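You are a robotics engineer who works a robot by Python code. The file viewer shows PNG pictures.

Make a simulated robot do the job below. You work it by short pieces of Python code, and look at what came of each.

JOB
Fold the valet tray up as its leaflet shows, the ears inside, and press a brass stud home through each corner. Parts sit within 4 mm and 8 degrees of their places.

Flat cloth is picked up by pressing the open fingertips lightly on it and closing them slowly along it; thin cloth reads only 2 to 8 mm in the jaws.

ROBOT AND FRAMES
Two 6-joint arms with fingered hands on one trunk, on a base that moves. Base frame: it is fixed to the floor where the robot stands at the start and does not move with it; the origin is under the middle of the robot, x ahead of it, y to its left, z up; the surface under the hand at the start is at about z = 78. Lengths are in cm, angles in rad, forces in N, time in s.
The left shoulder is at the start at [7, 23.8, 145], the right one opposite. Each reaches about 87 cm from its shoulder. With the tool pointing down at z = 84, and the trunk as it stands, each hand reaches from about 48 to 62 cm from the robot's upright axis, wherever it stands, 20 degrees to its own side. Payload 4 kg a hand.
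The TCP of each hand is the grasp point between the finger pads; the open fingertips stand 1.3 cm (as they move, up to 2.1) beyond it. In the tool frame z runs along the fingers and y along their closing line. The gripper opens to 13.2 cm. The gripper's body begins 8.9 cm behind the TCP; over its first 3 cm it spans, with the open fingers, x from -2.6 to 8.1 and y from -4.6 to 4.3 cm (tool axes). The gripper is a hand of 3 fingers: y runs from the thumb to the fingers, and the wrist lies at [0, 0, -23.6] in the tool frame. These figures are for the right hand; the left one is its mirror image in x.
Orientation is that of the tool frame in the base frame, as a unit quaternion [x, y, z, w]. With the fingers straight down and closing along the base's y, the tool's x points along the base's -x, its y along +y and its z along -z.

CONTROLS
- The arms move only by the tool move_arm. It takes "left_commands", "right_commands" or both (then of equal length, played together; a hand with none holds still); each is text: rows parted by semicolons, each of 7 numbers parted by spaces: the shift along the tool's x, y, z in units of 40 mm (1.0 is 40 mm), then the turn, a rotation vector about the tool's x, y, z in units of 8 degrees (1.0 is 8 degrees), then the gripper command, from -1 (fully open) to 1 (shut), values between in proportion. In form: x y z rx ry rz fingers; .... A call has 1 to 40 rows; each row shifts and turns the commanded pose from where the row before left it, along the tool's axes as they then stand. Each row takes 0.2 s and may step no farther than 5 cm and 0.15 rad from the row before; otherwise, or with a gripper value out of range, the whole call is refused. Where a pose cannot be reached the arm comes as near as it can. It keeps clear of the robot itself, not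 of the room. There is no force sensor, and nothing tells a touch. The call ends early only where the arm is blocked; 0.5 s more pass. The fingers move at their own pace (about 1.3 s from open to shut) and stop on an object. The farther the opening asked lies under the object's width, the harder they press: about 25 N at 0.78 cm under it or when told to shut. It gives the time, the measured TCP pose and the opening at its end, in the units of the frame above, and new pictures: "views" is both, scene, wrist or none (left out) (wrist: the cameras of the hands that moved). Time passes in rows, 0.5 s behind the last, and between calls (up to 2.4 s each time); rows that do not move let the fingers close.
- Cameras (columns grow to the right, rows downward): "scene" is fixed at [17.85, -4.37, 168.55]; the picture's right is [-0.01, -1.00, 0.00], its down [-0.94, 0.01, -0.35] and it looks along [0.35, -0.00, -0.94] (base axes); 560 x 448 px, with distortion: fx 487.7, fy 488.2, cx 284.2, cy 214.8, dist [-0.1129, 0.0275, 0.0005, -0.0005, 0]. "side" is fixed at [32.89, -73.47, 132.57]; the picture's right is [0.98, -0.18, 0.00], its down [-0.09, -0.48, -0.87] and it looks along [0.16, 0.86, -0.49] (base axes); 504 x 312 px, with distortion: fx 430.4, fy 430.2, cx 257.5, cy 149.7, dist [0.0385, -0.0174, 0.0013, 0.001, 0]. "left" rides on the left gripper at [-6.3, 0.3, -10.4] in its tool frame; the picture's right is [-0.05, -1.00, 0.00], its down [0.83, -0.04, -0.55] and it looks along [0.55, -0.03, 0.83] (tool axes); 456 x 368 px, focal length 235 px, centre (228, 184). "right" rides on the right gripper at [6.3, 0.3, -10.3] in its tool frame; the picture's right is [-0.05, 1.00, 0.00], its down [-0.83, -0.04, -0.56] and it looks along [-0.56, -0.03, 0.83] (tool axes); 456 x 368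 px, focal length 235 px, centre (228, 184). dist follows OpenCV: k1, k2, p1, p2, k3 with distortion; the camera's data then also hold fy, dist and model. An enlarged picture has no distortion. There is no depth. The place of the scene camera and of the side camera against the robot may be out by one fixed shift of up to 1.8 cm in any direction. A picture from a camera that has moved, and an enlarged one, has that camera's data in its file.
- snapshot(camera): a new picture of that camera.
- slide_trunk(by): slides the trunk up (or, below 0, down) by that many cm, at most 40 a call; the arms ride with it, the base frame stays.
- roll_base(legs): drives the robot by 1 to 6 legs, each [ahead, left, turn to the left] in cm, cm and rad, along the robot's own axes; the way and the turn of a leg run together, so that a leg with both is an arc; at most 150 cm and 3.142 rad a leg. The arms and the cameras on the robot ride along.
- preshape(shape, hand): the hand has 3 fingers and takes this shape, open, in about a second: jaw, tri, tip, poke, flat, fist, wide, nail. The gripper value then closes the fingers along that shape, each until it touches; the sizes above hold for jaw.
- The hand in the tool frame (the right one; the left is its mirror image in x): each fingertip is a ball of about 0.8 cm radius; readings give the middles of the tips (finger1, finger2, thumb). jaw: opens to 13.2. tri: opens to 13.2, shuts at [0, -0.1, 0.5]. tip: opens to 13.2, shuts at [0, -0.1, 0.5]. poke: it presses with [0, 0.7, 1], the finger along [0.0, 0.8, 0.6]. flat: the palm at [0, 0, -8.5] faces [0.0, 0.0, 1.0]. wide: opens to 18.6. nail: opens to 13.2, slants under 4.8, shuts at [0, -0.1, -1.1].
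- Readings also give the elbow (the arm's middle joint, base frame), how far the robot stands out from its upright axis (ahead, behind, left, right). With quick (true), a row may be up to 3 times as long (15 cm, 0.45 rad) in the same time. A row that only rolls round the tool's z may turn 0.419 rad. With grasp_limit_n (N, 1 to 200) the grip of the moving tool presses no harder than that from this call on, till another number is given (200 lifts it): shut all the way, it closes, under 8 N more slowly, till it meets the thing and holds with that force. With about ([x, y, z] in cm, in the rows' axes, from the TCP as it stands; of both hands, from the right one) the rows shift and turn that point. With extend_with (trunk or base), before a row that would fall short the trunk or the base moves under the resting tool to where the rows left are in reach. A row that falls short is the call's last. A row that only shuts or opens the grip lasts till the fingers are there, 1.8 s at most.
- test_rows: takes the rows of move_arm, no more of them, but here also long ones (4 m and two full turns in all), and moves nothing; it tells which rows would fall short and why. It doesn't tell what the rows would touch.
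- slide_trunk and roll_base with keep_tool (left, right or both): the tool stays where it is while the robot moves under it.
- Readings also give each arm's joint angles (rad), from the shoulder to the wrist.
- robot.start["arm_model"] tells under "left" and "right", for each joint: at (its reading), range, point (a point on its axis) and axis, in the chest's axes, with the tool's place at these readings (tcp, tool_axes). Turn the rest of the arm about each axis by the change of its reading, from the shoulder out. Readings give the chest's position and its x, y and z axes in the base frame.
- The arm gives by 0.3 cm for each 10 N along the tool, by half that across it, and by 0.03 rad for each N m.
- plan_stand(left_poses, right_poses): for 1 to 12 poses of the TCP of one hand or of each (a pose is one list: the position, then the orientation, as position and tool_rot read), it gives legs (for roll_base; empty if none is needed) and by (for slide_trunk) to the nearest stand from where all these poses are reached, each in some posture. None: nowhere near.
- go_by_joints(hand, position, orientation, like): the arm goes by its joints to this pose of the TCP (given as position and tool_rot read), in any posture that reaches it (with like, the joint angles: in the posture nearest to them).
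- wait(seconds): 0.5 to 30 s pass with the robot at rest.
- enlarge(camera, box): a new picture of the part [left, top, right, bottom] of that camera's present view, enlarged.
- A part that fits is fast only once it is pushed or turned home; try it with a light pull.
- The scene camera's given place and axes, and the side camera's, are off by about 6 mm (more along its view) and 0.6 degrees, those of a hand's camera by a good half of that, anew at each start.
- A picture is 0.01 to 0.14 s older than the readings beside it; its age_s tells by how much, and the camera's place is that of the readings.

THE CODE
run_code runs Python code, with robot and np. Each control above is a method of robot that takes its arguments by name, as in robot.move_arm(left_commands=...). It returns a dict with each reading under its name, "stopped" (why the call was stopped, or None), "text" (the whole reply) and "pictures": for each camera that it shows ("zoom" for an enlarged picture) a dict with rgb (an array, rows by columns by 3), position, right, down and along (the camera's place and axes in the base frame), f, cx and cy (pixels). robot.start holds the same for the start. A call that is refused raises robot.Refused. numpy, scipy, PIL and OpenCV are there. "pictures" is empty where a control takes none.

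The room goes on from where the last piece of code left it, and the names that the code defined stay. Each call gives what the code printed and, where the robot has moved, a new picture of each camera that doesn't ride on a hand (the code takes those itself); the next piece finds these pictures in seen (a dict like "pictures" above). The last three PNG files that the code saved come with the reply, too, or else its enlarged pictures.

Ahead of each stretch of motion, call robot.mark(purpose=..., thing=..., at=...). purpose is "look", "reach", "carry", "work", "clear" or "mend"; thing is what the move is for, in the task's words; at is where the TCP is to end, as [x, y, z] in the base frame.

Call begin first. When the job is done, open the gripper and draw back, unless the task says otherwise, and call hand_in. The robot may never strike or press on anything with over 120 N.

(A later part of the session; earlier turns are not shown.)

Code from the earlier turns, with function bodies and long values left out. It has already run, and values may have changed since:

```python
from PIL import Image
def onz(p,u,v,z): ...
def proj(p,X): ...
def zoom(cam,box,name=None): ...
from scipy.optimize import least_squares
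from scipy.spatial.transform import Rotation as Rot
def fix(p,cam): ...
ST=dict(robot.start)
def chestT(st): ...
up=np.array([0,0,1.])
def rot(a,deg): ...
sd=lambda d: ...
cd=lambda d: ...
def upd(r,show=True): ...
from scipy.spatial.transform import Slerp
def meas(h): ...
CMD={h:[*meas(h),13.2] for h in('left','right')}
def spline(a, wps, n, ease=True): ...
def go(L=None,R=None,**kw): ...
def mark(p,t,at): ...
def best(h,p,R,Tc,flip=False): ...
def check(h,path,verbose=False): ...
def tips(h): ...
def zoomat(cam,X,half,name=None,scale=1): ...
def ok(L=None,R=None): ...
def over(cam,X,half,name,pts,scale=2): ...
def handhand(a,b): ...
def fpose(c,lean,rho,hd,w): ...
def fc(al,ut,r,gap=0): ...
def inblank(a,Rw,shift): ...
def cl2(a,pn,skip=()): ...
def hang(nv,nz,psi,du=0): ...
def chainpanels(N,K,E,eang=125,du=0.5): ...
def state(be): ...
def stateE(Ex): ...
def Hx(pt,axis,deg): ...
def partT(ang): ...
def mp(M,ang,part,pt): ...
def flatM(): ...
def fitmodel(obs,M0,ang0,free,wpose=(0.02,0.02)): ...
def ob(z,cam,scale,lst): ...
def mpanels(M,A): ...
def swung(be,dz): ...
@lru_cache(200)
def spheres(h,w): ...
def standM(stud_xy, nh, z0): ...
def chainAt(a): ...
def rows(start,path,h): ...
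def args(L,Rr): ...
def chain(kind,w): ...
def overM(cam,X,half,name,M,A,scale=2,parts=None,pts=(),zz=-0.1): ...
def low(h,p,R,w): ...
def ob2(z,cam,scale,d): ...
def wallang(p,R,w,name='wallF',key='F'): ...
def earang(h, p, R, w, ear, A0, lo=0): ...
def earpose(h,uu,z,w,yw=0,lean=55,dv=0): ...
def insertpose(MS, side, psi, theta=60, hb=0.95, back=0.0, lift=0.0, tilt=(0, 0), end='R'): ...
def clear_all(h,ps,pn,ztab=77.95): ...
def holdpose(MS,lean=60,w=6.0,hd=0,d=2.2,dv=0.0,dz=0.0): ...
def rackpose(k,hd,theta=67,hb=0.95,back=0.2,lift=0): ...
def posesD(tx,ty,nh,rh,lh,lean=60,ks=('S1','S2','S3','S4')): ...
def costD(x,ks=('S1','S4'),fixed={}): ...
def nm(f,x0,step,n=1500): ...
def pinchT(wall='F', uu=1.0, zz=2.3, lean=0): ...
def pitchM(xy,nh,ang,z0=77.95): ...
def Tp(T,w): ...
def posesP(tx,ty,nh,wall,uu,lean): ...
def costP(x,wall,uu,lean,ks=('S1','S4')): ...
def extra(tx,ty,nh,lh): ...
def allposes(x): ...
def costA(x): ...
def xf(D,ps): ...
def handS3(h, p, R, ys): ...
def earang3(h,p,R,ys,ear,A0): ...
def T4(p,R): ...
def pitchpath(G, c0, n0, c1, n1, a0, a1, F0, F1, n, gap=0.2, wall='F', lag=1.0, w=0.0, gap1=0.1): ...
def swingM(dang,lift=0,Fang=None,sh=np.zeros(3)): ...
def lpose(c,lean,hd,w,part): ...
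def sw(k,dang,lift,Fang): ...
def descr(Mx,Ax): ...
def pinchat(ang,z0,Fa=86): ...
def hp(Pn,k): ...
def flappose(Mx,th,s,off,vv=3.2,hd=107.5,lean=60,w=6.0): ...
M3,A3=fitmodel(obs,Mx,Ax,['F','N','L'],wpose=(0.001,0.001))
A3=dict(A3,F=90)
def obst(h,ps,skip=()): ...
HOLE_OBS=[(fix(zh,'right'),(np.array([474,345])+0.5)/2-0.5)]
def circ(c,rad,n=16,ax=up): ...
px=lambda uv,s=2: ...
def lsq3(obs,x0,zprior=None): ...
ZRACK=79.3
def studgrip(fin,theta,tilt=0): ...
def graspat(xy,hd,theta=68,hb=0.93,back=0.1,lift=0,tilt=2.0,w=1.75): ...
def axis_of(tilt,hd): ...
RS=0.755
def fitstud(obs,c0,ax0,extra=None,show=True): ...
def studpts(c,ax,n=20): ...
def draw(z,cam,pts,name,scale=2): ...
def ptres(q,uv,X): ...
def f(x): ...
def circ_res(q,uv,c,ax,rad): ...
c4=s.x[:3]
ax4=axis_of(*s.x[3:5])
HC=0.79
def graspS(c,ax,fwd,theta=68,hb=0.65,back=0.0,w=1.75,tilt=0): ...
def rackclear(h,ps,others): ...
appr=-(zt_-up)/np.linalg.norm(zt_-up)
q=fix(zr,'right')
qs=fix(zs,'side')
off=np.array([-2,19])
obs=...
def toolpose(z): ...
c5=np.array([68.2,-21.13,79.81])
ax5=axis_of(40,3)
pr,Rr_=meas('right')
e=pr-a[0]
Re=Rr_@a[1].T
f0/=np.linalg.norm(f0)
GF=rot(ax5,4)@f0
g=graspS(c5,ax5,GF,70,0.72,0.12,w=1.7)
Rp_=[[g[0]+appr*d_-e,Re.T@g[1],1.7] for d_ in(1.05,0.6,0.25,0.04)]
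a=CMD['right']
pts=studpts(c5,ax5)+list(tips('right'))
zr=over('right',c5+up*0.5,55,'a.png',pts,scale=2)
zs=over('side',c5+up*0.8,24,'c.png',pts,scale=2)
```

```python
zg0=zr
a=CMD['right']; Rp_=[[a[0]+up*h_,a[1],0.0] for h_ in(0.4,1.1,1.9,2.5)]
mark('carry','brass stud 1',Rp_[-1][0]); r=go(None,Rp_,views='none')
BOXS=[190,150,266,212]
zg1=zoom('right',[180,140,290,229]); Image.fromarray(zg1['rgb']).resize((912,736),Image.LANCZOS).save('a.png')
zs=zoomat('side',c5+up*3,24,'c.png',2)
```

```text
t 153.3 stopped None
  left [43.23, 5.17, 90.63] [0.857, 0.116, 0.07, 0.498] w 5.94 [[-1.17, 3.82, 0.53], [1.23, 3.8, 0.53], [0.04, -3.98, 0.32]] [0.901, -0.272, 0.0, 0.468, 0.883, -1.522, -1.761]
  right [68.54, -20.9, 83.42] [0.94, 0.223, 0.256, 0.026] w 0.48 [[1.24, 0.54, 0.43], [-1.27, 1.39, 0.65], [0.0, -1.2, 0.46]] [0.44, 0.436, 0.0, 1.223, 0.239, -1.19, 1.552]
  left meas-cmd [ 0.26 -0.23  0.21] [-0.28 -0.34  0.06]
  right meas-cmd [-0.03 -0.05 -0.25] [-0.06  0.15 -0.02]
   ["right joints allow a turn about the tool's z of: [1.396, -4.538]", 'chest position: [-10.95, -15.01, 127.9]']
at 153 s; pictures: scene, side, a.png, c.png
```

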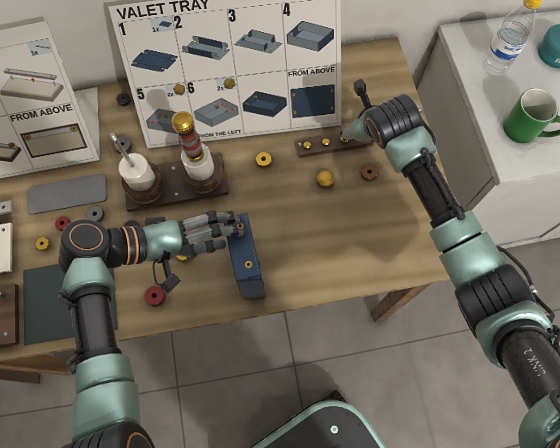

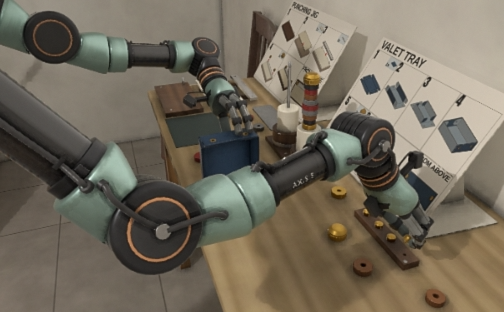

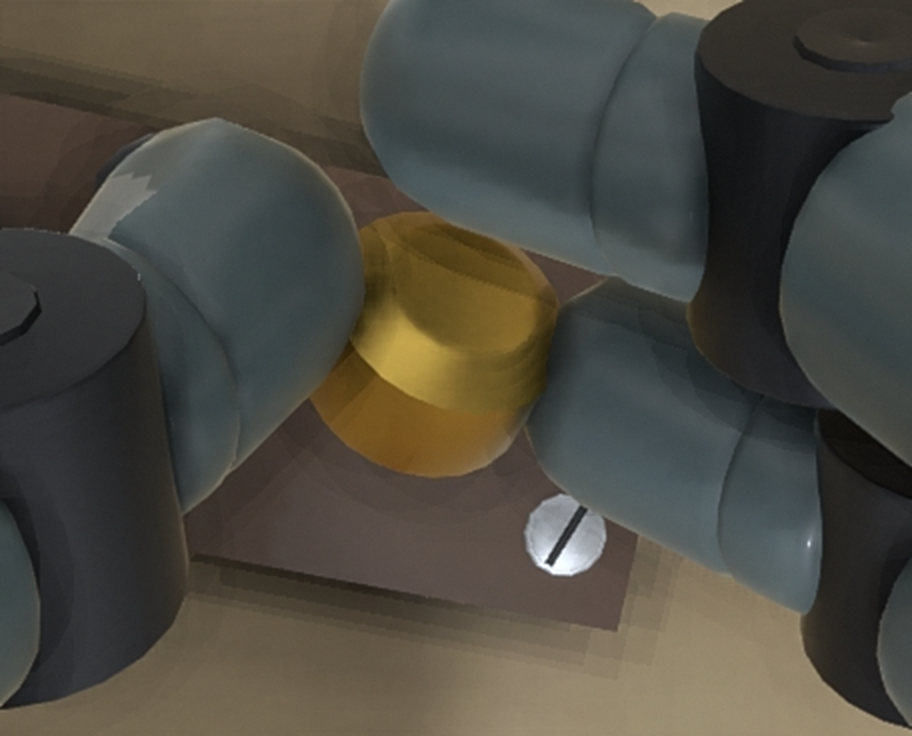

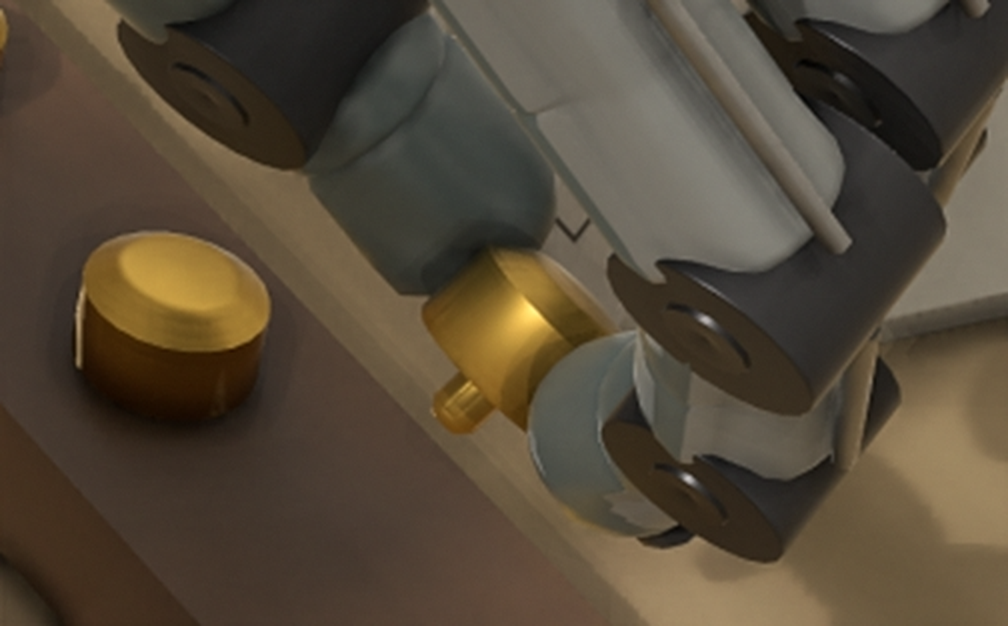

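```python
q=fix(zg1,'right'); qs=fix(zs,'side')
obsR=[(q,px(p_),HC,RS) for p_ in((352,343),(375,370),(410,394),(450,408),(490,411),(525,403),(365,228),(390,215),(420,211),(530,262),(548,287),(557,315))]
obsR+=[(q,px(p_),0,RS) for p_ in((312,398),(335,432),(370,460),(410,475),(450,476),(485,465),(510,448))]
obsS=[(px(p_),HC) for p_ in((493,250),(503,275),(525,303),(550,326),(575,343))]+[(px(p_),0) for p_ in((422,315),(440,345),(470,378),(500,405),(527,428))]
RS=0.75
def f(x):
    c=x[:3]; ax=axis_of(x[3],x[4]); r=[circ_res(q_,uv,c+ax*(x[7] if h_>0 else 0),ax,RS) for q_,uv,h_,rad in obsR]
    r+=[circ_res(qs,uv+x[5:7],c+ax*(x[7] if h_>0 else 0),ax,RS) for uv,h_ in obsS]+ptres(qs,px((447,422))+x[5:7],c-ax*x[8])
    return np.r_[r,x[5:7]*0.0005]
s=least_squares(f,np.r_[c5+up*2.2,40,0,0,10,0.79,0.55],x_scale=[.1,.1,.1,5,5,3,3,.1,.1]); print(s.x,np.round(s.fun,2))
cH=s.x[:3]; axH=axis_of(*s.x[3:5])
# tool pose that belongs to a hand picture
pr,Rr_=meas('right'); zz_=[robot.snapshot(camera='right')['pictures']['right'] for i in range(1)][0]
def camR(z):
    R=np.stack([z['right'],z['down'],z['along']],1).astype(float); U,_,Vt=np.linalg.svd(R); return U@Vt
print(Rr_.T@(zz_['position']-pr),(Rr_.T@camR(zz_)).T, robot.start['pictures']['right']['position'] if 'right' in robot.start['pictures'] else '')
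print('stud in tool',Rr_.T@(cH-pr),Rr_.T@axH,'nominal',studgrip('f2',70)[0][2],studgrip('f2',70)[1])
print('side offset of hand',proj(qs,tips('right')[1])[0]-px((630,436)))
draw(zg1,'right',studpts(cH,axH),'a.png')
```

```text
[ 68.36 -21.28  82.45  41.25   4.39  11.26 -10.11   0.75   0.52] [ 0.01  0.    0.   -0.   -0.01 -0.02 -0.   -0.02 -0.02  0.01  0.01  0.03  0.01  0.01 -0.   -0.    0.    0.   -0.02  0.02  0.01 -0.01 -0.    0.03  0.01 -0.01
 -0.01  0.   -0.    0.01  0.01  0.01 -0.01]
[  6.47   0.42 -10.38] [[-0.05  1.   -0.  ]
 [-0.83 -0.04 -0.55]
 [-0.55 -0.03  0.83]] [ 33.03 -21.39 108.31]
stud in tool [-0.76  0.11  0.73] [ 0.88  0.34 -0.32] nominal [ 0.87  0.36 -0.34] [-0.62 -0.01  0.46]
side offset of hand [-11.31  15.52]
at 153 s; pictures: a.png
```

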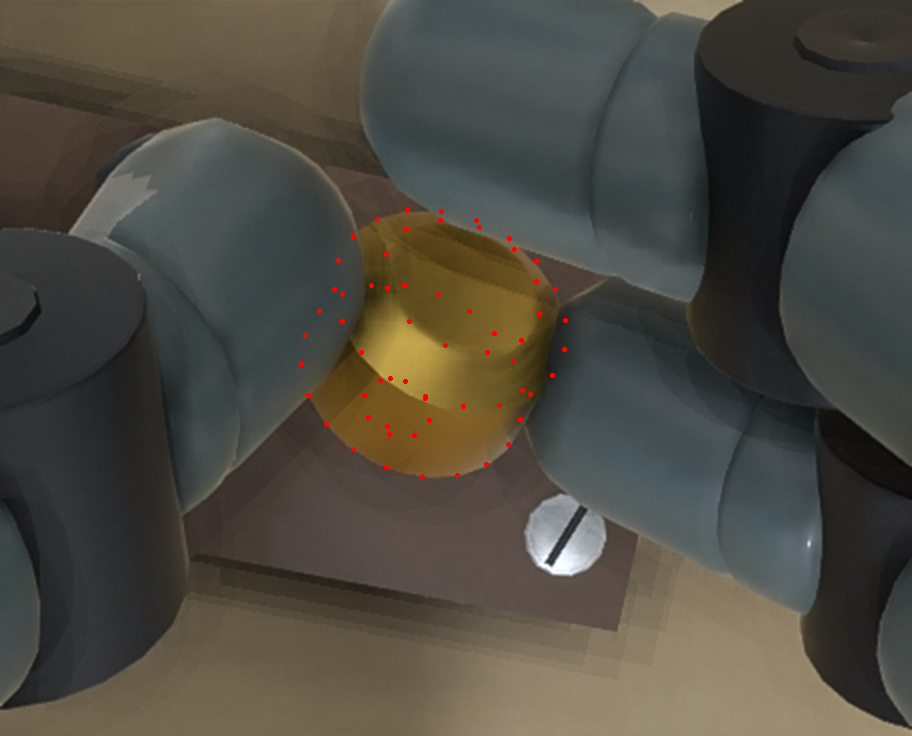

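```python
Rct=camR(dict(right=[-0.05,1,0],down=[-0.83,-0.04,-0.556],along=[-0.556,-0.03,0.83]))
Rct=Rot.from_matrix([Rr_.T@camR(zz_),Rct]).mean().as_matrix(); PCT=np.array([6.3,0.32,-10.33])
def toolof(z): R=camR(z)@Rct.T; return np.array(z['position'])-R@PCT,R
pt,Rt_=toolof(zg1); print(pt,pr,pt-CMD['right'][0])
cT=Rt_.T@(cH-pt); aT=Rt_.T@axH; print('stud in tool',cT,aT)
F2=np.array([-1.2,1.36,0.55]); TH=np.array([0,-1.25,0.44]); F1=np.array([1.2,0.54,0.47])
for nm_,b_ in(('f2',F2),('thumb',TH)):
    d_=b_-cT; print(nm_,'axial %.2f radial %.2f'%(d_@aT,np.linalg.norm(d_-aT*(d_@aT))))
print('f2 in hand cam',(proj(q,pt+Rt_@F2)[0]+0.5)*2,'thumb',(proj(q,pt+Rt_@TH)[0]+0.5)*2,'f1',(proj(q,pt+Rt_@F1)[0]+0.5)*2)
print('side: f2 model',(proj(qs,pt+Rt_@F2)[0]+0.5)*2,'thumb',(proj(qs,pt+Rt_@TH)[0]+0.5)*2,'stud tip',(proj(qs,cH-axH*0.52)[0]+0.5)*2, 'seen f2 (630,436) tip (447,422)')
ray_=(cH-q['position']); ray_/=np.linalg.norm(ray_); print('side px per cm along hand ray',(proj(qs,cH+ray_)[0]-proj(qs,cH)[0])*2, Rt_.T@ray_)
```

```text
[ 68.71 -20.92  83.56] [ 68.54 -20.9   83.42] [ 0.14 -0.07 -0.12]
stud in tool [-0.95 -0.01  0.76] [ 0.88  0.34 -0.32]
f2 axial 0.32 radial 1.37
thumb axial 0.51 radial 1.51
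f2 in hand cam [628.74 420.58] thumb [201.42 287.95] f1 [491.06  91.93]
side: f2 model [630.35 439.02] thumb [446.67 189.49] stud tip [470.4 403.2] seen f2 (630,436) tip (447,422)
side px per cm along hand ray [-13.53 105.71] [-0.56 -0.02  0.83]
at 153 s; pictures: none, as the robot has not moved
```

```python
cT=cT+0.25*(Rt_.T@ray_); print(cT); LS=0.54
YS=(0.54,1.39,-1.2)
def clear3(ps,pn,ys,lim=0.35):
    X_,r_,N_=handS3('right',ps[0],ps[1],ys); res={}
    for nm_,o,e1,l1,e2,l2 in pn:
        D=X_-o; a_=np.clip(D@e1,0,l1); b_=np.clip(D@e2,0,l2); Dv=D-a_[:,None]*e1-b_[:,None]*e2; d=np.linalg.norm(Dv,axis=1)-r_-0.1
        for k in np.where(d<lim)[0]: key=(N_[k],nm_); res[key]=min(res.get(key,9),d[k])
    d=X_[:,2]-r_-78.0
    for k in np.where(d<1.2)[0]:
        if N_[k] in('box','wrist','palm','t2','t1'): key=(N_[k],'table'); res[key]=min(res.get(key,9),d[k])
    return sorted([(round(float(x),2),)+k for k,x in res.items()])
def studpose(tip,hd,roll=0,pitch=0,w=0.0):
    # tool pose that puts the held stud's tip at tip, hand heading hd; roll>0 raises finger 2, pitch>0 raises the wrist
    z_=np.array([0,0,1.]); f_=z_-aT*(aT@z_); f_/=np.linalg.norm(f_); B=np.stack([f_,np.cross(aT,f_),aT],1)
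    R=rot(up,hd)@rot([0,1,0],pitch)@rot([1,0,0],-roll)@B.T
    return [tip-R@(cT-aT*LS),R,w]
AS=dict(A3,F=90,RF=90,RN=90,R=90,L=90,LF=90,LN=90); MS=M3.copy(); NHd=102.6
holeF=mp(MS,AS,'RF',(-9.35,8.01,0)); print('hole top',holeF,onz(HOLE_OBS[0][0],*HOLE_OBS[0][1],78.5))
pn=mpanels(MS,AS)
for roll in(0,5):
  for pitch in(0,3):
    for psi in(40,44,48):
        ps=studpose(holeF-up*0.25,NHd-psi,roll,pitch); print(roll,pitch,psi,'m %.2f'%best('right',ps[0],ps[1],chestT(ST))[1],clear3(ps,pn,YS)[:7])
```

```text
[-1.09 -0.01  0.97]
hole top [43.94  2.98 78.51] [44.09  2.95 78.5 ]
0 0 40 m 0.38 [(0.01, 'f2nail', 'earRF'), (0.03, 'f20tip', 'earRF'), (0.06, 'tnail', 'earRF'), (0.12, 't0tip', 'earRF'), (0.17, 'f20', 'wallF'), (0.24, 'f2nail', 'endR'), (0.24, 't0', 'earRF')]
0 0 44 m 0.32 [(0.01, 'f2nail', 'earRF'), (0.03, 'f20tip', 'earRF'), (0.06, 'tnail', 'earRF'), (0.12, 't0tip', 'earRF'), (0.22, 't0', 'earRF'), (0.24, 'f2nail', 'endR'), (0.26, 'f20tip', 'endR')]
0 0 48 m 0.25 [(0.01, 'f2nail', 'earRF'), (0.03, 'f20tip', 'earRF'), (0.06, 'tnail', 'earRF'), (0.12, 't0tip', 'earRF'), (0.21, 't0', 'earRF'), (0.24, 'f2nail', 'endR'), (0.26, 'f20tip', 'endR')]
0 3 40 m 0.41 [(-0.02, 'f2nail', 'earRF'), (0.04, 'tnail', 'earRF'), (0.05, 'f20tip', 'earRF'), (0.1, 'f20', 'wallF'), (0.14, 't0tip', 'earRF'), (0.21, 'f2nail', 'endR'), (0.26, 'f2nail', 'wallF')]
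0 3 44 m 0.35 [(-0.02, 'f2nail', 'earRF'), (0.04, 'tnail', 'earRF'), (0.05, 'f20tip', 'earRF'), (0.14, 't0tip', 'earRF'), (0.21, 'f2nail', 'endR'), (0.25, 'f20', 'wallF'), (0.25, 't0', 'earRF')]
0 3 48 m 0.30 [(-0.02, 'f2nail', 'earRF'), (0.04, 'tnail', 'earRF'), (0.05, 'f20tip', 'earRF'), (0.13, 't0tip', 'earRF'), (0.21, 'f2nail', 'endR'), (0.23, 't0', 'earRF'), (0.27, 'tnail', 'endR')]
5 0 40 m 0.35 [(-0.09, 'tnail', 'earRF'), (-0.07, 't2', 'earRN'), (-0.05, 't1', 'earRN'), (-0.02, 't0tip', 'earRF'), (0.12, 't0', 'earRF'), (0.14, 'f20tip', 'earRF'), (0.14, 'f2nail', 'earRF')]
5 0 44 m 0.29 [(-0.09, 'tnail', 'earRF'), (-0.08, 't2', 'earRN'), (-0.06, 't1', 'earRN'), (-0.02, 't0tip', 'earRF'), (0.1, 't0', 'earRF'), (0.14, 'f2nail', 'earRF'), (0.14, 'tnail', 'endR')]
5 0 48 m 0.23 [(-0.41, 'cam', 'wallN'), (-0.09, 'tnail', 'earRF'), (-0.08, 't2', 'earRN'), (-0.06, 't1', 'earRN'), (-0.02, 't0tip', 'earRF'), (0.08, 't0', 'earRF'), (0.14, 'f2nail', 'earRF')]
5 3 40 m 0.39 [(-0.11, 'tnail', 'earRF'), (-0.0, 't0tip', 'earRF'), (0.11, 'f2nail', 'earRF'), (0.12, 'tnail', 'endR'), (0.14, 't0', 'earRF'), (0.16, 'f20tip', 'earRF'), (0.18, 'f20', 'wallF')]
5 3 44 m 0.33 [(-0.11, 'tnail', 'earRF'), (-0.0, 't0tip', 'earRF'), (0.06, 'cam', 'wallN'), (0.11, 'f2nail', 'earRF'), (0.12, 't0', 'earRF'), (0.12, 'tnail', 'endR'), (0.16, 'f20tip', 'earRF')]
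5 3 48 m 0.27 [(-0.55, 'cam', 'wallN'), (-0.11, 'tnail', 'earRF'), (-0.0, 't0tip', 'earRF'), (0.1, 't0', 'earRF'), (0.11, 'f2nail', 'earRF'), (0.12, 'tnail', 'endR'), (0.16, 'f20tip', 'earRF')]
at 153 s; pictures: none, as the robot has not moved
```

```python
HD=NHd-43.5; fw=np.array([cd(HD),sd(HD),0]); HOLE=np.array([44.02,2.97,78.48]); e=np.array([0.05,-0.03,-0.18])
def cmdp(ps): return [ps[0]-e,ps[1],0.0]
pre=cmdp(studpose(HOLE+up*1.2-fw*0.9,HD,0,1.5)); p1=cmdp(studpose(HOLE+up*2.0-fw*3.0+np.array([0.8,-1.2,0]),HD,0,3)); p2=cmdp(studpose(np.array([50,-9,84.5]),HD-8,0,14))
a=CMD['right']; p3=[a[0]+np.array([-3,1,2.0]),Slerp([0,1],Rot.from_matrix([a[1],p2[1]]))(0.2).as_matrix(),0.0]
Rp_=spline(a,[p3,p2,p1,pre],20); check('right',Rp_)
print(min(clear3(x,pn,YS,3)[:1] or [(9,)] for x in Rp_), min(obst('right',x,skip=('S4',))[0] for x in Rp_), min(handhand(CMD['left'],x) for x in Rp_))
if ok(None,Rp_):
    mark('carry','brass stud 1',studpose(HOLE,HD)[0]); r=go(None,Rp_,views='none')
zg2=zoom('right',[180,140,290,229]); pt,Rt_=toolof(zg2)
draw(zg2,'right',studpts(pt+Rt_@cT,Rt_@aT)+circ(HOLE,0.375),'a.png')
zs=over('side',HOLE+up*0.8,26,'b.png',studpts(pt+Rt_@cT,Rt_@aT)+circ(HOLE,0.375),2)
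zw=overM('right',HOLE,130,'c.png',MS,AS,scale=2)
```

```text
right min margin 0.36 max step 0.17 [-0.19  0.03  1.67  1.03 -0.51  0.09]
[(0.76, 't2', 'wallN')] (1.86, 'f2nail', 'table') (4.17, 'tnail', 'f1nail')
t 157.8 stopped None
  left [43.19, 5.18, 90.63] [0.857, 0.117, 0.069, 0.498] w 5.99 [[-1.17, 3.82, 0.53], [1.23, 3.8, 0.53], [0.04, -3.98, 0.32]] [0.904, -0.272, 0.0, 0.461, 0.883, -1.52, -1.763]
  right [43.2, 1.98, 81.65] [0.627, 0.53, 0.541, -0.184] w 0.48 [[1.24, 0.54, 0.43], [-1.27, 1.39, 0.65], [0.0, -1.2, 0.46]] [-0.19, 0.04, 0.0, 1.662, 1.045, -0.51, 0.086]
  left meas-cmd [ 0.22 -0.22  0.21] [-0.3  -0.19  0.11]
  right meas-cmd [ 0.3   0.02 -0.04] [-0.04 -0.09 -0.07]
   ["right joints allow a turn about the tool's z of: [2.793, -2.967]", 'chest position: [-11.06, -14.91, 128.0]']
at 158 s; pictures: scene, side, a.png, b.png, c.png
```

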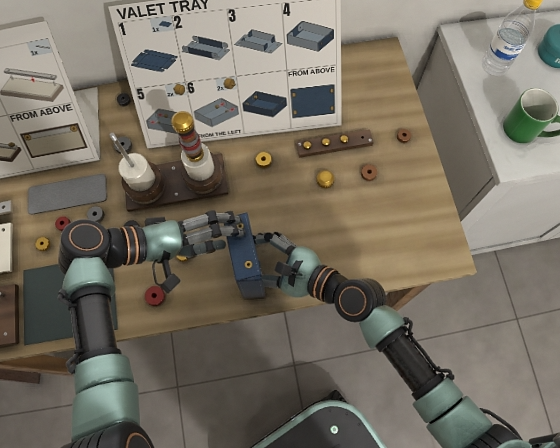

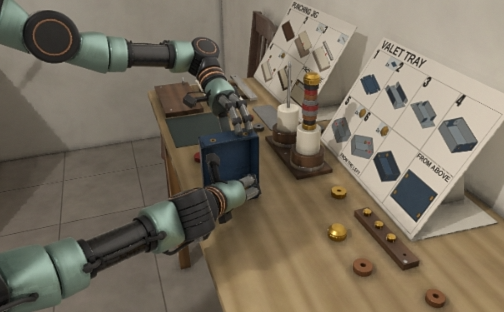

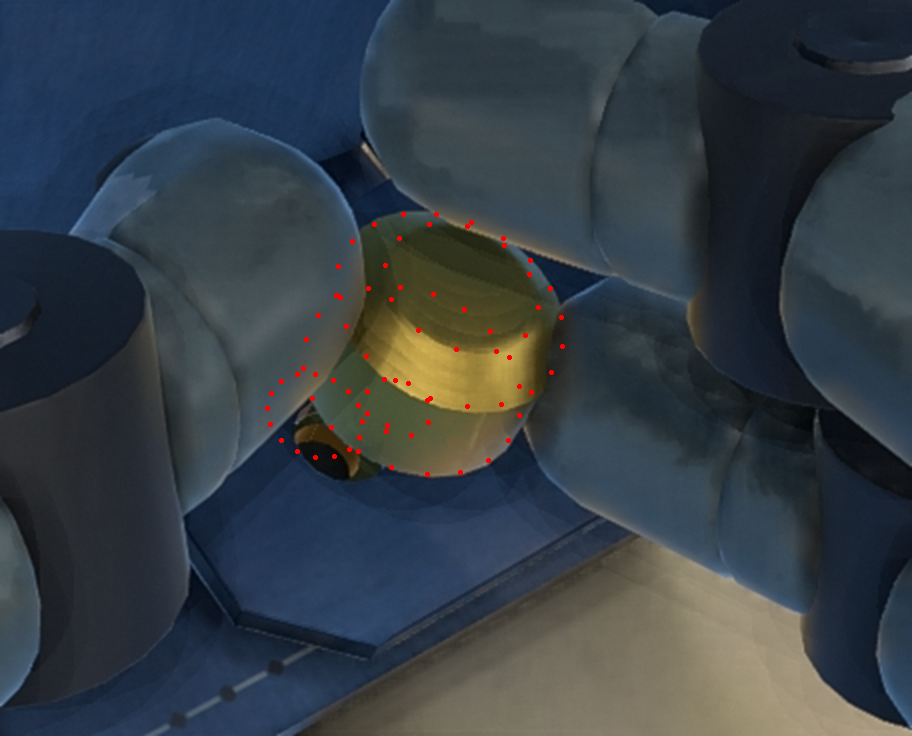

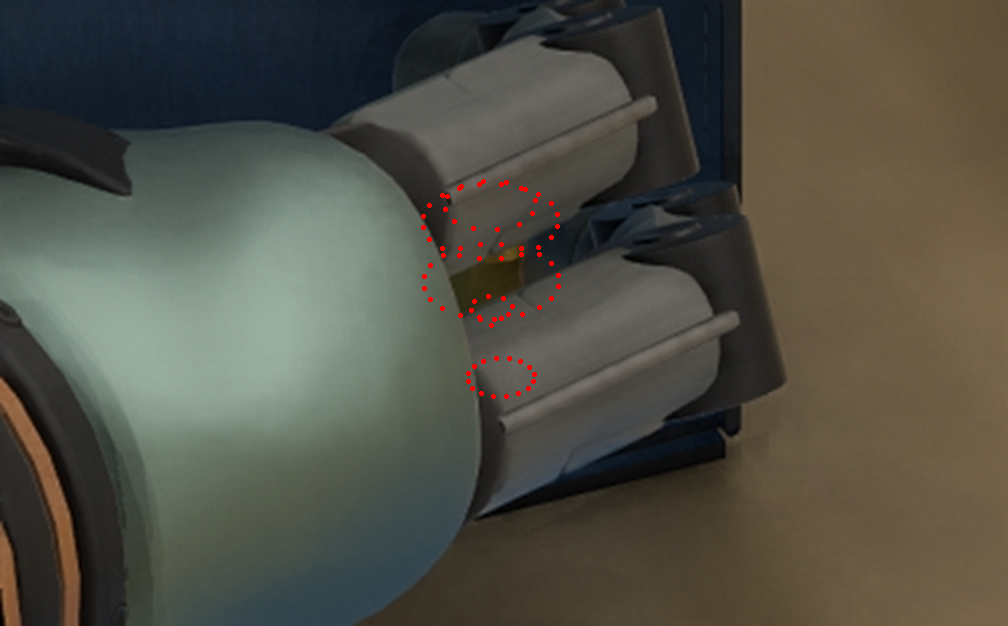

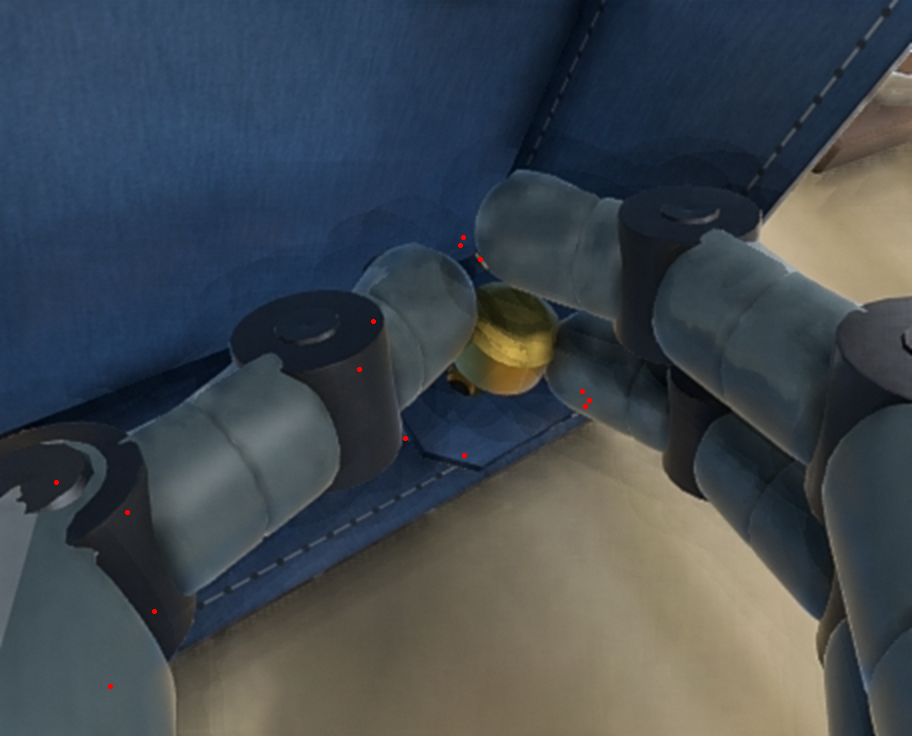

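```python
qh=HOLE_OBS[0][0]; TP={k:onz(qh,*px(uv),78.48) for k,uv in dict(A=(255,513),B=(380,588),C=(237,305),D=(341,187),Rt=(830,471),H=(474,345)).items()}
print({k:np.round(x-TP['H'],2) for k,x in TP.items()}, 'hole diam',np.linalg.norm(onz(qh,*px((416,350)),78.48)-onz(qh,*px((532,340)),78.48)))
TPL={k:x-TP['H'] for k,x in TP.items()}
def fitear(z,pts,lines,rim,H0,zprior=None,TPL=TPL,scale=2,hr=0.378):
    q=fix(z,'right')
    def pos(x,k): return x[:3]+rot(up,x[3])@TPL[k]
    def f(x):
        r=[]
        for k,uv in pts.items(): r+=ptres(q,px(uv,scale),pos(x,k))
        for (k1,k2),uv in lines:
            a_,b_=proj(q,pos(x,k1))[0],proj(q,pos(x,k2))[0]; t=(b_-a_)/np.linalg.norm(b_-a_); r.append(((px(uv,scale)-a_)@np.array([t[1],-t[0]]))*13/q['f'])
        r+=[circ_res(q,px(uv,scale),x[:3],up,hr) for uv in rim]
        r.append(x[3]*0.002)
        if zprior: r.append((x[2]-zprior[0])*zprior[1])
        return np.array(r)
    s=least_squares(f,np.r_[H0,0],x_scale=[.1,.1,.1,2]); print('hole',s.x,'res',np.round(s.fun,2)); return s.x[:3]
kw=dict(pts=dict(A=(238,609),B=(374,643)),lines=[(('B','Rt'),(595,517)),(('A','C'),(189,517))],rim=[(294,430),(300,455),(318,473),(345,481),(372,477)])
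Hn=fitear(zg2,H0=HOLE,**kw); Hn=fitear(zg2,H0=HOLE,zprior=(78.48,0.15),**kw)
tip=pt+Rt_@(cT-aT*LS); print('tip',tip,'axis',Rt_@aT,'to hole',Hn-tip,'pose-cmd',pt-CMD['right'][0])
```

```text
{'A': array([-1.29, -1.15,  0.  ]), 'B': array([-0.45, -1.68,  0.  ]), 'C': array([-1.65,  0.4 ,  0.  ]), 'D': array([-1.05,  1.37,  0.  ]), 'Rt': array([ 2.33, -1.04,  0.  ]), 'H': array([0., 0., 0.])} hole diam 0.7750027844678504
hole [44.33  2.91 78.1  -0.45] res [ 0.03 -0.02 -0.01  0.    0.01 -0.04 -0.01 -0.01 -0.    0.01 -0.01 -0.  ]
hole [44.23  2.82 78.31 -0.36] res [ 0.03 -0.01 -0.    0.01  0.02 -0.05 -0.   -0.01 -0.01 -0.01 -0.02 -0.   -0.03]
tip [43.79  2.07 79.89] axis [0.01 0.02 1.  ] to hole [ 0.44  0.75 -1.58] pose-cmd [ 0.29 -0.16  0.03]
at 158 s; pictures: none, as the robot has not moved
```

```python
q=fix(zg2,'right'); rayv=(tip-q['position']); rayv/=np.linalg.norm(rayv); print(rayv)
a=CMD['right']; d=Hn-rayv*0.5-tip
Rp_=[[a[0]+d*np.array([sx,sx,sz]),a[1],0.0] for sx,sz in((0.45,0.25),(0.8,0.6),(0.95,0.88),(1,1))]
mark('carry','brass stud 1',a[0]+d); r=go(None,Rp_,views='none')
def look(name='a.png',box=[180,140,290,229],H=None):
    z=zoom('right',box); pt,Rt_=toolof(z); draw(z,'right',studpts(pt+Rt_@cT,Rt_@aT)[40:]+([] if H is None else circ(H,0.385)+[H+TPL[k] for k in 'AB']),name); return z,pt,Rt_
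zg3,pt,Rt_=look(H=Hn); zw=zoomat('right',Hn,130,'c.png',2)
```

```text
[ 0.44  0.4  -0.8 ]
t 158.8 stopped None
  left [43.18, 5.19, 90.65] [0.857, 0.117, 0.069, 0.498] w 5.97 [[-1.17, 3.82, 0.53], [1.23, 3.8, 0.53], [0.04, -3.98, 0.32]] [0.904, -0.272, 0.0, 0.461, 0.885, -1.52, -1.763]
  right [43.31, 2.51, 80.41] [0.627, 0.53, 0.54, -0.183] w 0.48 [[1.24, 0.54, 0.43], [-1.27, 1.39, 0.65], [0.0, -1.2, 0.46]] [-0.169, 0.024, 0.0, 1.604, 1.089, -0.494, 0.017]
  left meas-cmd [ 0.21 -0.21  0.23] [-0.3  -0.19  0.11]
  right meas-cmd [ 0.2 -0.  -0.1] [-0.17 -0.08 -0.11]
   ["right joints allow a turn about the tool's z of: [2.967, -2.967]", 'chest position: [-11.07, -14.89, 128.0]']
at 159 s; pictures: scene, side, a.png, c.png
```

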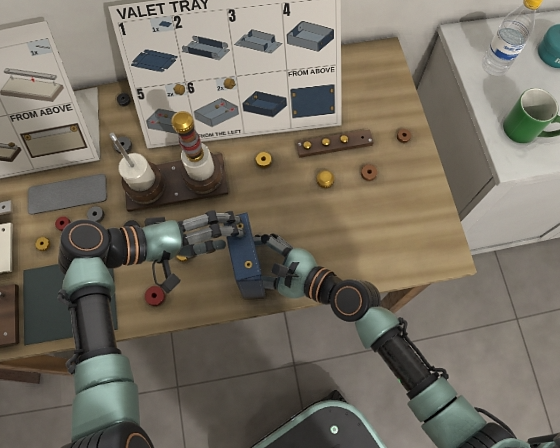

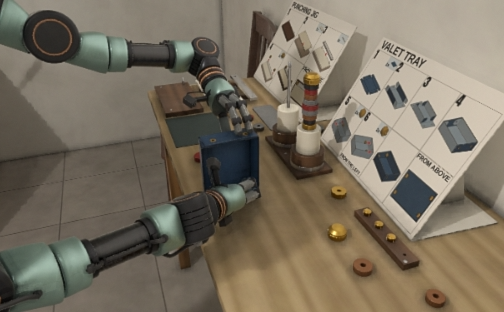

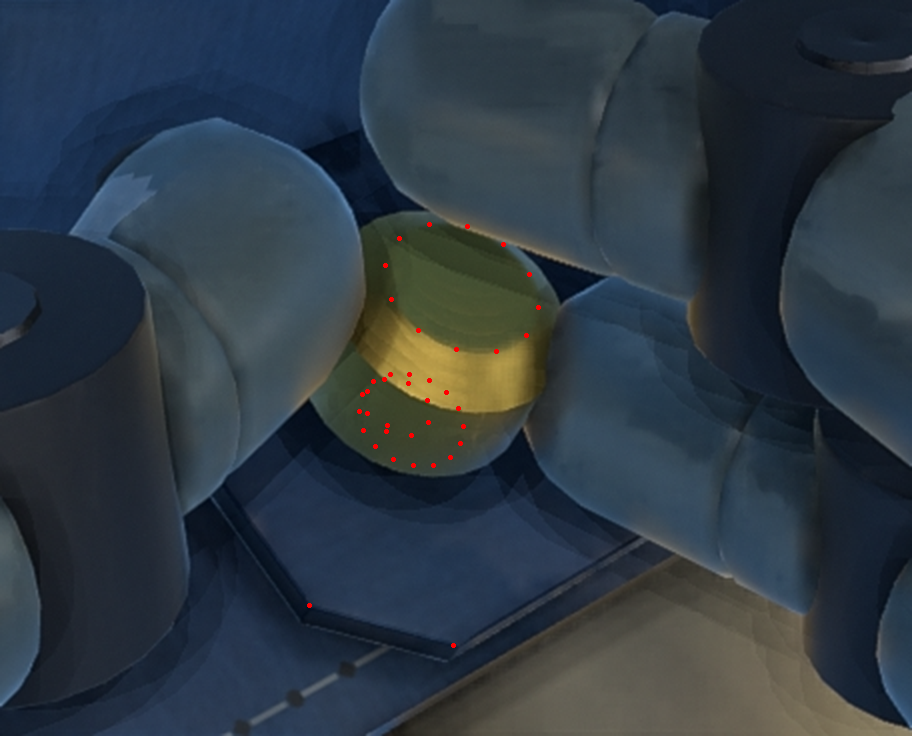

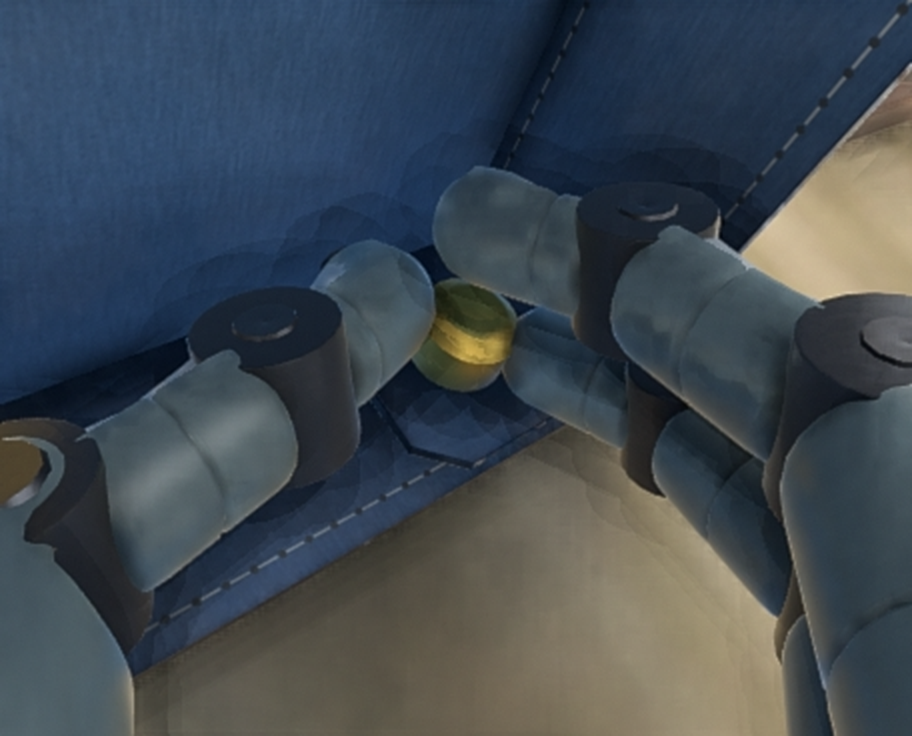

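```python
kw=dict(pts=dict(A=(307,607),B=(453,645)),lines=[(('B','Rt'),(637,536)),(('A','C'),(222,487))],rim=[])
_=fitear(zg3,H0=Hn,**kw); Hn=fitear(zg3,H0=Hn,zprior=(78.4,0.15),**kw)
tip=pt+Rt_@(cT-aT*LS); print('tip',tip,'to hole',Hn-tip,'pose-cmd',pt-CMD['right'][0])
a=CMD['right']; d=Hn-tip
Rp_=[[a[0]+d*np.array([1,1,0.3]),a[1],0.0],[a[0]+d*np.array([1,1,0.55]),a[1],0.0]]
mark('carry','brass stud 1',a[0]+d); r=go(None,Rp_,views='none')
zg4,pt,Rt_=look(H=Hn)
```

```text
hole [44.17  2.78 78.4   0.23] res [ 0.   -0.   -0.    0.01 -0.   -0.    0.  ]
hole [44.17  2.79 78.4   0.22] res [ 0.   -0.   -0.    0.01 -0.   -0.    0.    0.  ]
tip [43.88  2.67 78.63] to hole [ 0.29  0.12 -0.23] pose-cmd [ 0.15 -0.11 -0.05]
t 159.6 stopped None
  left [43.19, 5.18, 90.66] [0.857, 0.116, 0.07, 0.498] w 5.92 [[-1.17, 3.82, 0.53], [1.23, 3.8, 0.53], [0.04, -3.98, 0.32]] [0.904, -0.272, 0.0, 0.461, 0.885, -1.52, -1.763]
  right [43.59, 2.67, 80.3] [0.627, 0.531, 0.54, -0.184] w 0.48 [[1.24, 0.54, 0.43], [-1.27, 1.39, 0.65], [0.0, -1.2, 0.46]] [-0.159, 0.024, 0.0, 1.592, 1.094, -0.492, 0.01]
  left meas-cmd [ 0.22 -0.22  0.24] [-0.28 -0.34  0.06]
  right meas-cmd [ 0.18  0.04 -0.08] [-0.16 -0.04  0.02]
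   ["right joints allow a turn about the tool's z of: [2.967, -2.967]", 'chest position: [-11.08, -14.9, 128.0]']
at 160 s; pictures: scene, side, a.png
```

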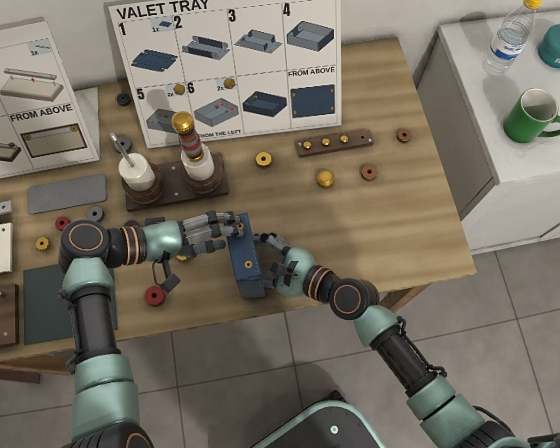

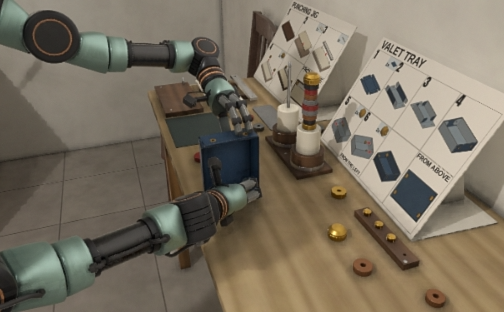

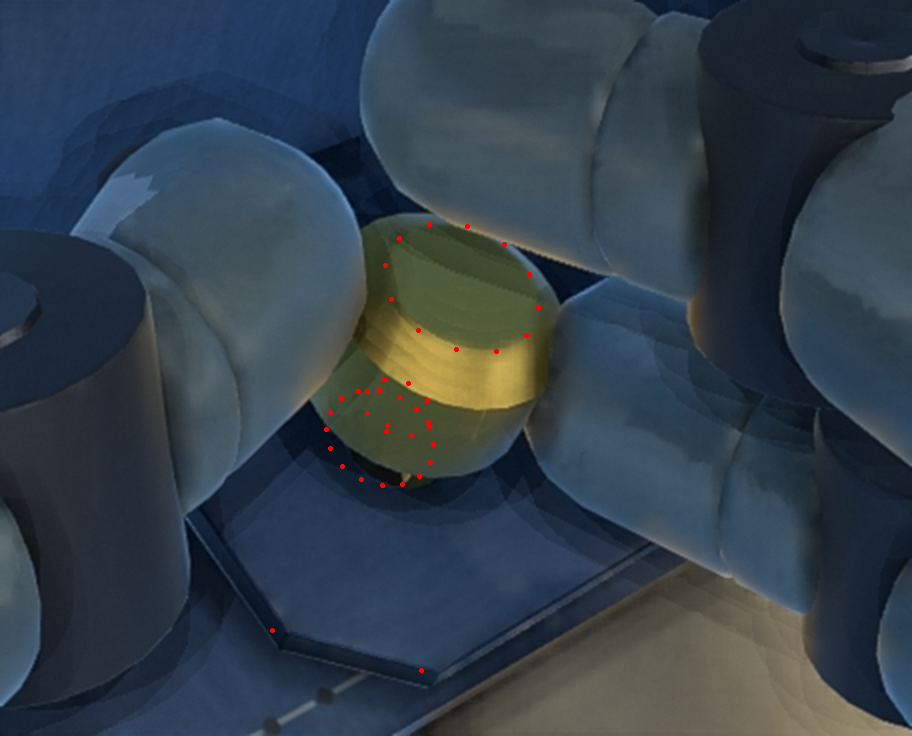

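```python
zg4=zoom('right',[180,140,290,229]); Image.fromarray(zg4['rgb']).resize((912,736),Image.LANCZOS).save('a.png')
a_=zg3['rgb'].astype(float).mean(2); b_=zg4['rgb'].astype(float).mean(2)
im=np.clip(np.stack([a_,b_,b_],2)*1.6,0,255).astype(np.uint8); Image.fromarray(im).resize((912,736),Image.LANCZOS).save('b.png')
z=zoom('right',[205,165,255,205]); Image.fromarray(np.clip(z['rgb']*1.8,0,255).astype(np.uint8)).resize((912,736),Image.LANCZOS).save('c.png')
```

```text
at 160 s; pictures: a.png, b.png, c.png
```

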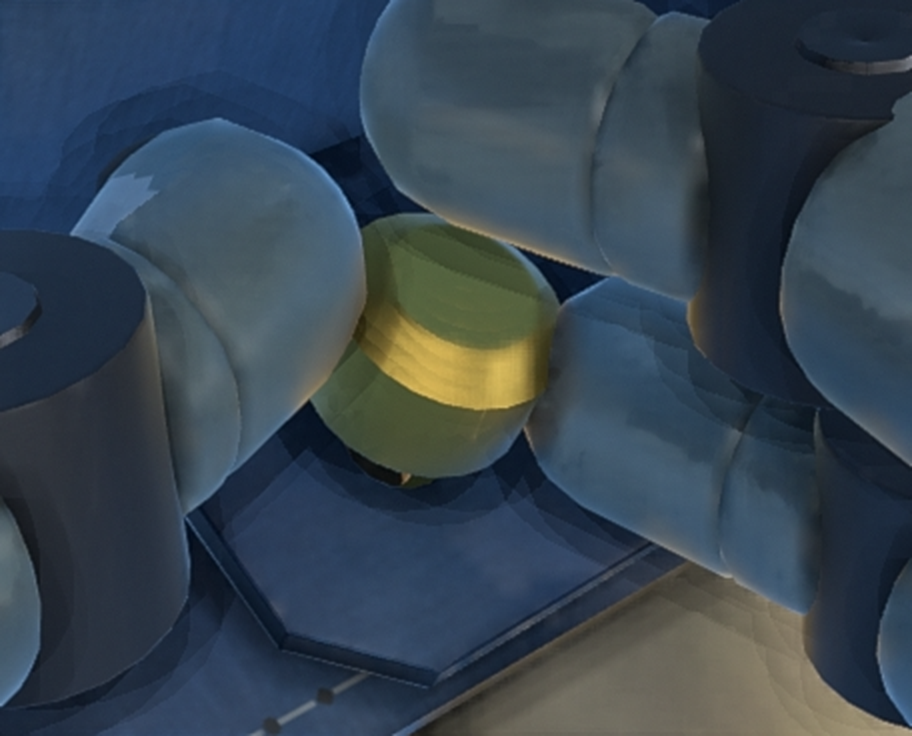

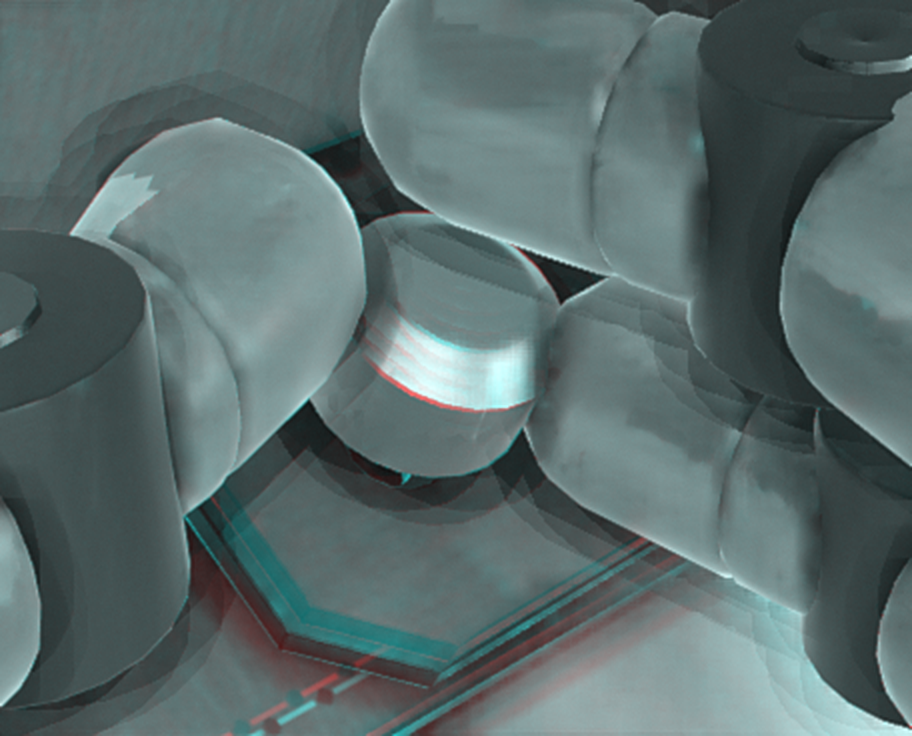

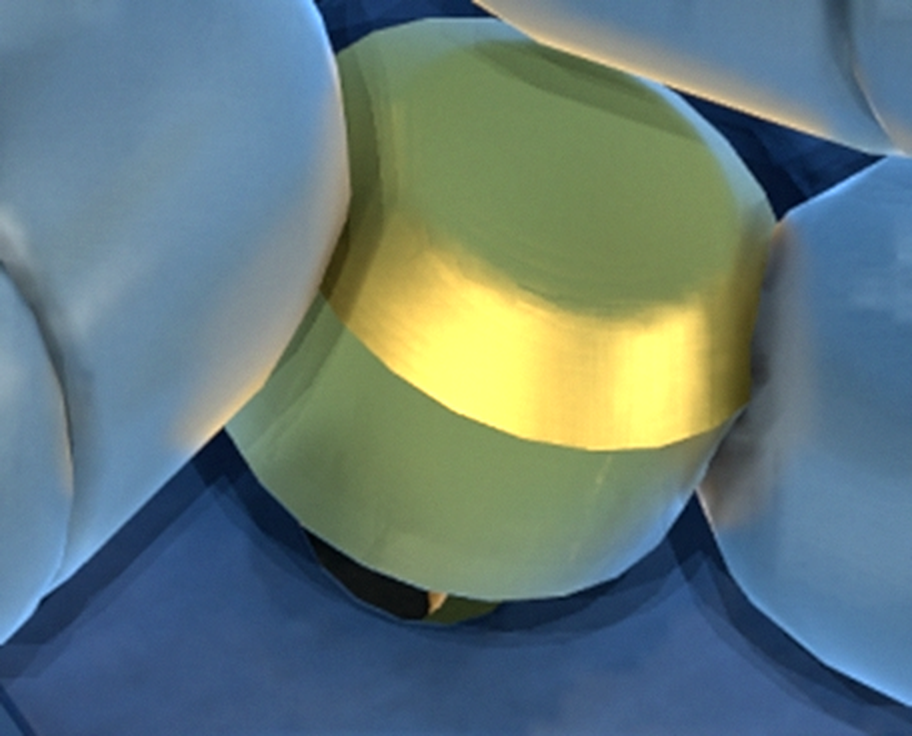

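```python
rh=rayv*np.array([1,1,0]); rh/=np.linalg.norm(rh); rt=np.cross(rh,up)
a=CMD['right']; d=-rh*0.14+rt*0.05
Rp_=[[a[0]+d-up*0.05,a[1],0.0],[a[0]+d-up*0.2,a[1],0.0],[a[0]+d-up*0.32,a[1],0.0]]
mark('work','brass stud 1',Rp_[-1][0]); r=go(None,Rp_,views='none')
zg5=zoom('right',[180,140,290,229]); Image.fromarray(zg5['rgb']).resize((912,736),Image.LANCZOS).save('a.png')
def anag(z1,z2,name):
    a_=z1['rgb'].astype(float).mean(2); b_=z2['rgb'].astype(float).mean(2)
    Image.fromarray(np.clip(np.stack([a_,b_,b_],2)*1.6,0,255).astype(np.uint8)).resize((912,736),Image.LANCZOS).save(name)
anag(zg3,zg5,'b.png'); pt,Rt_=toolof(zg5); print('tip',pt+Rt_@(cT-aT*LS))
```

```text
t 160.7 stopped None
  left [43.18, 5.18, 90.64] [0.857, 0.117, 0.069, 0.498] w 5.97 [[-1.17, 3.82, 0.53], [1.23, 3.8, 0.53], [0.04, -3.98, 0.32]] [0.904, -0.272, 0.0, 0.459, 0.883, -1.518, -1.763]
  right [43.51, 2.6, 80.0] [0.626, 0.53, 0.541, -0.184] w 0.49 [[1.24, 0.54, 0.43], [-1.27, 1.39, 0.65], [0.0, -1.2, 0.46]] [-0.159, 0.026, 0.0, 1.581, 1.115, -0.487, -0.01]
  left meas-cmd [ 0.21 -0.22  0.22] [-0.3  -0.19  0.11]
  right meas-cmd [ 0.17  0.1  -0.06] [-0.02 -0.16 -0.01]
   ["right joints allow a turn about the tool's z of: [2.967, -2.967]", 'chest position: [-11.07, -14.9, 128.0]']
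tip [44.18  2.82 78.27]
at 161 s; pictures: scene, side, a.png, b.png
```

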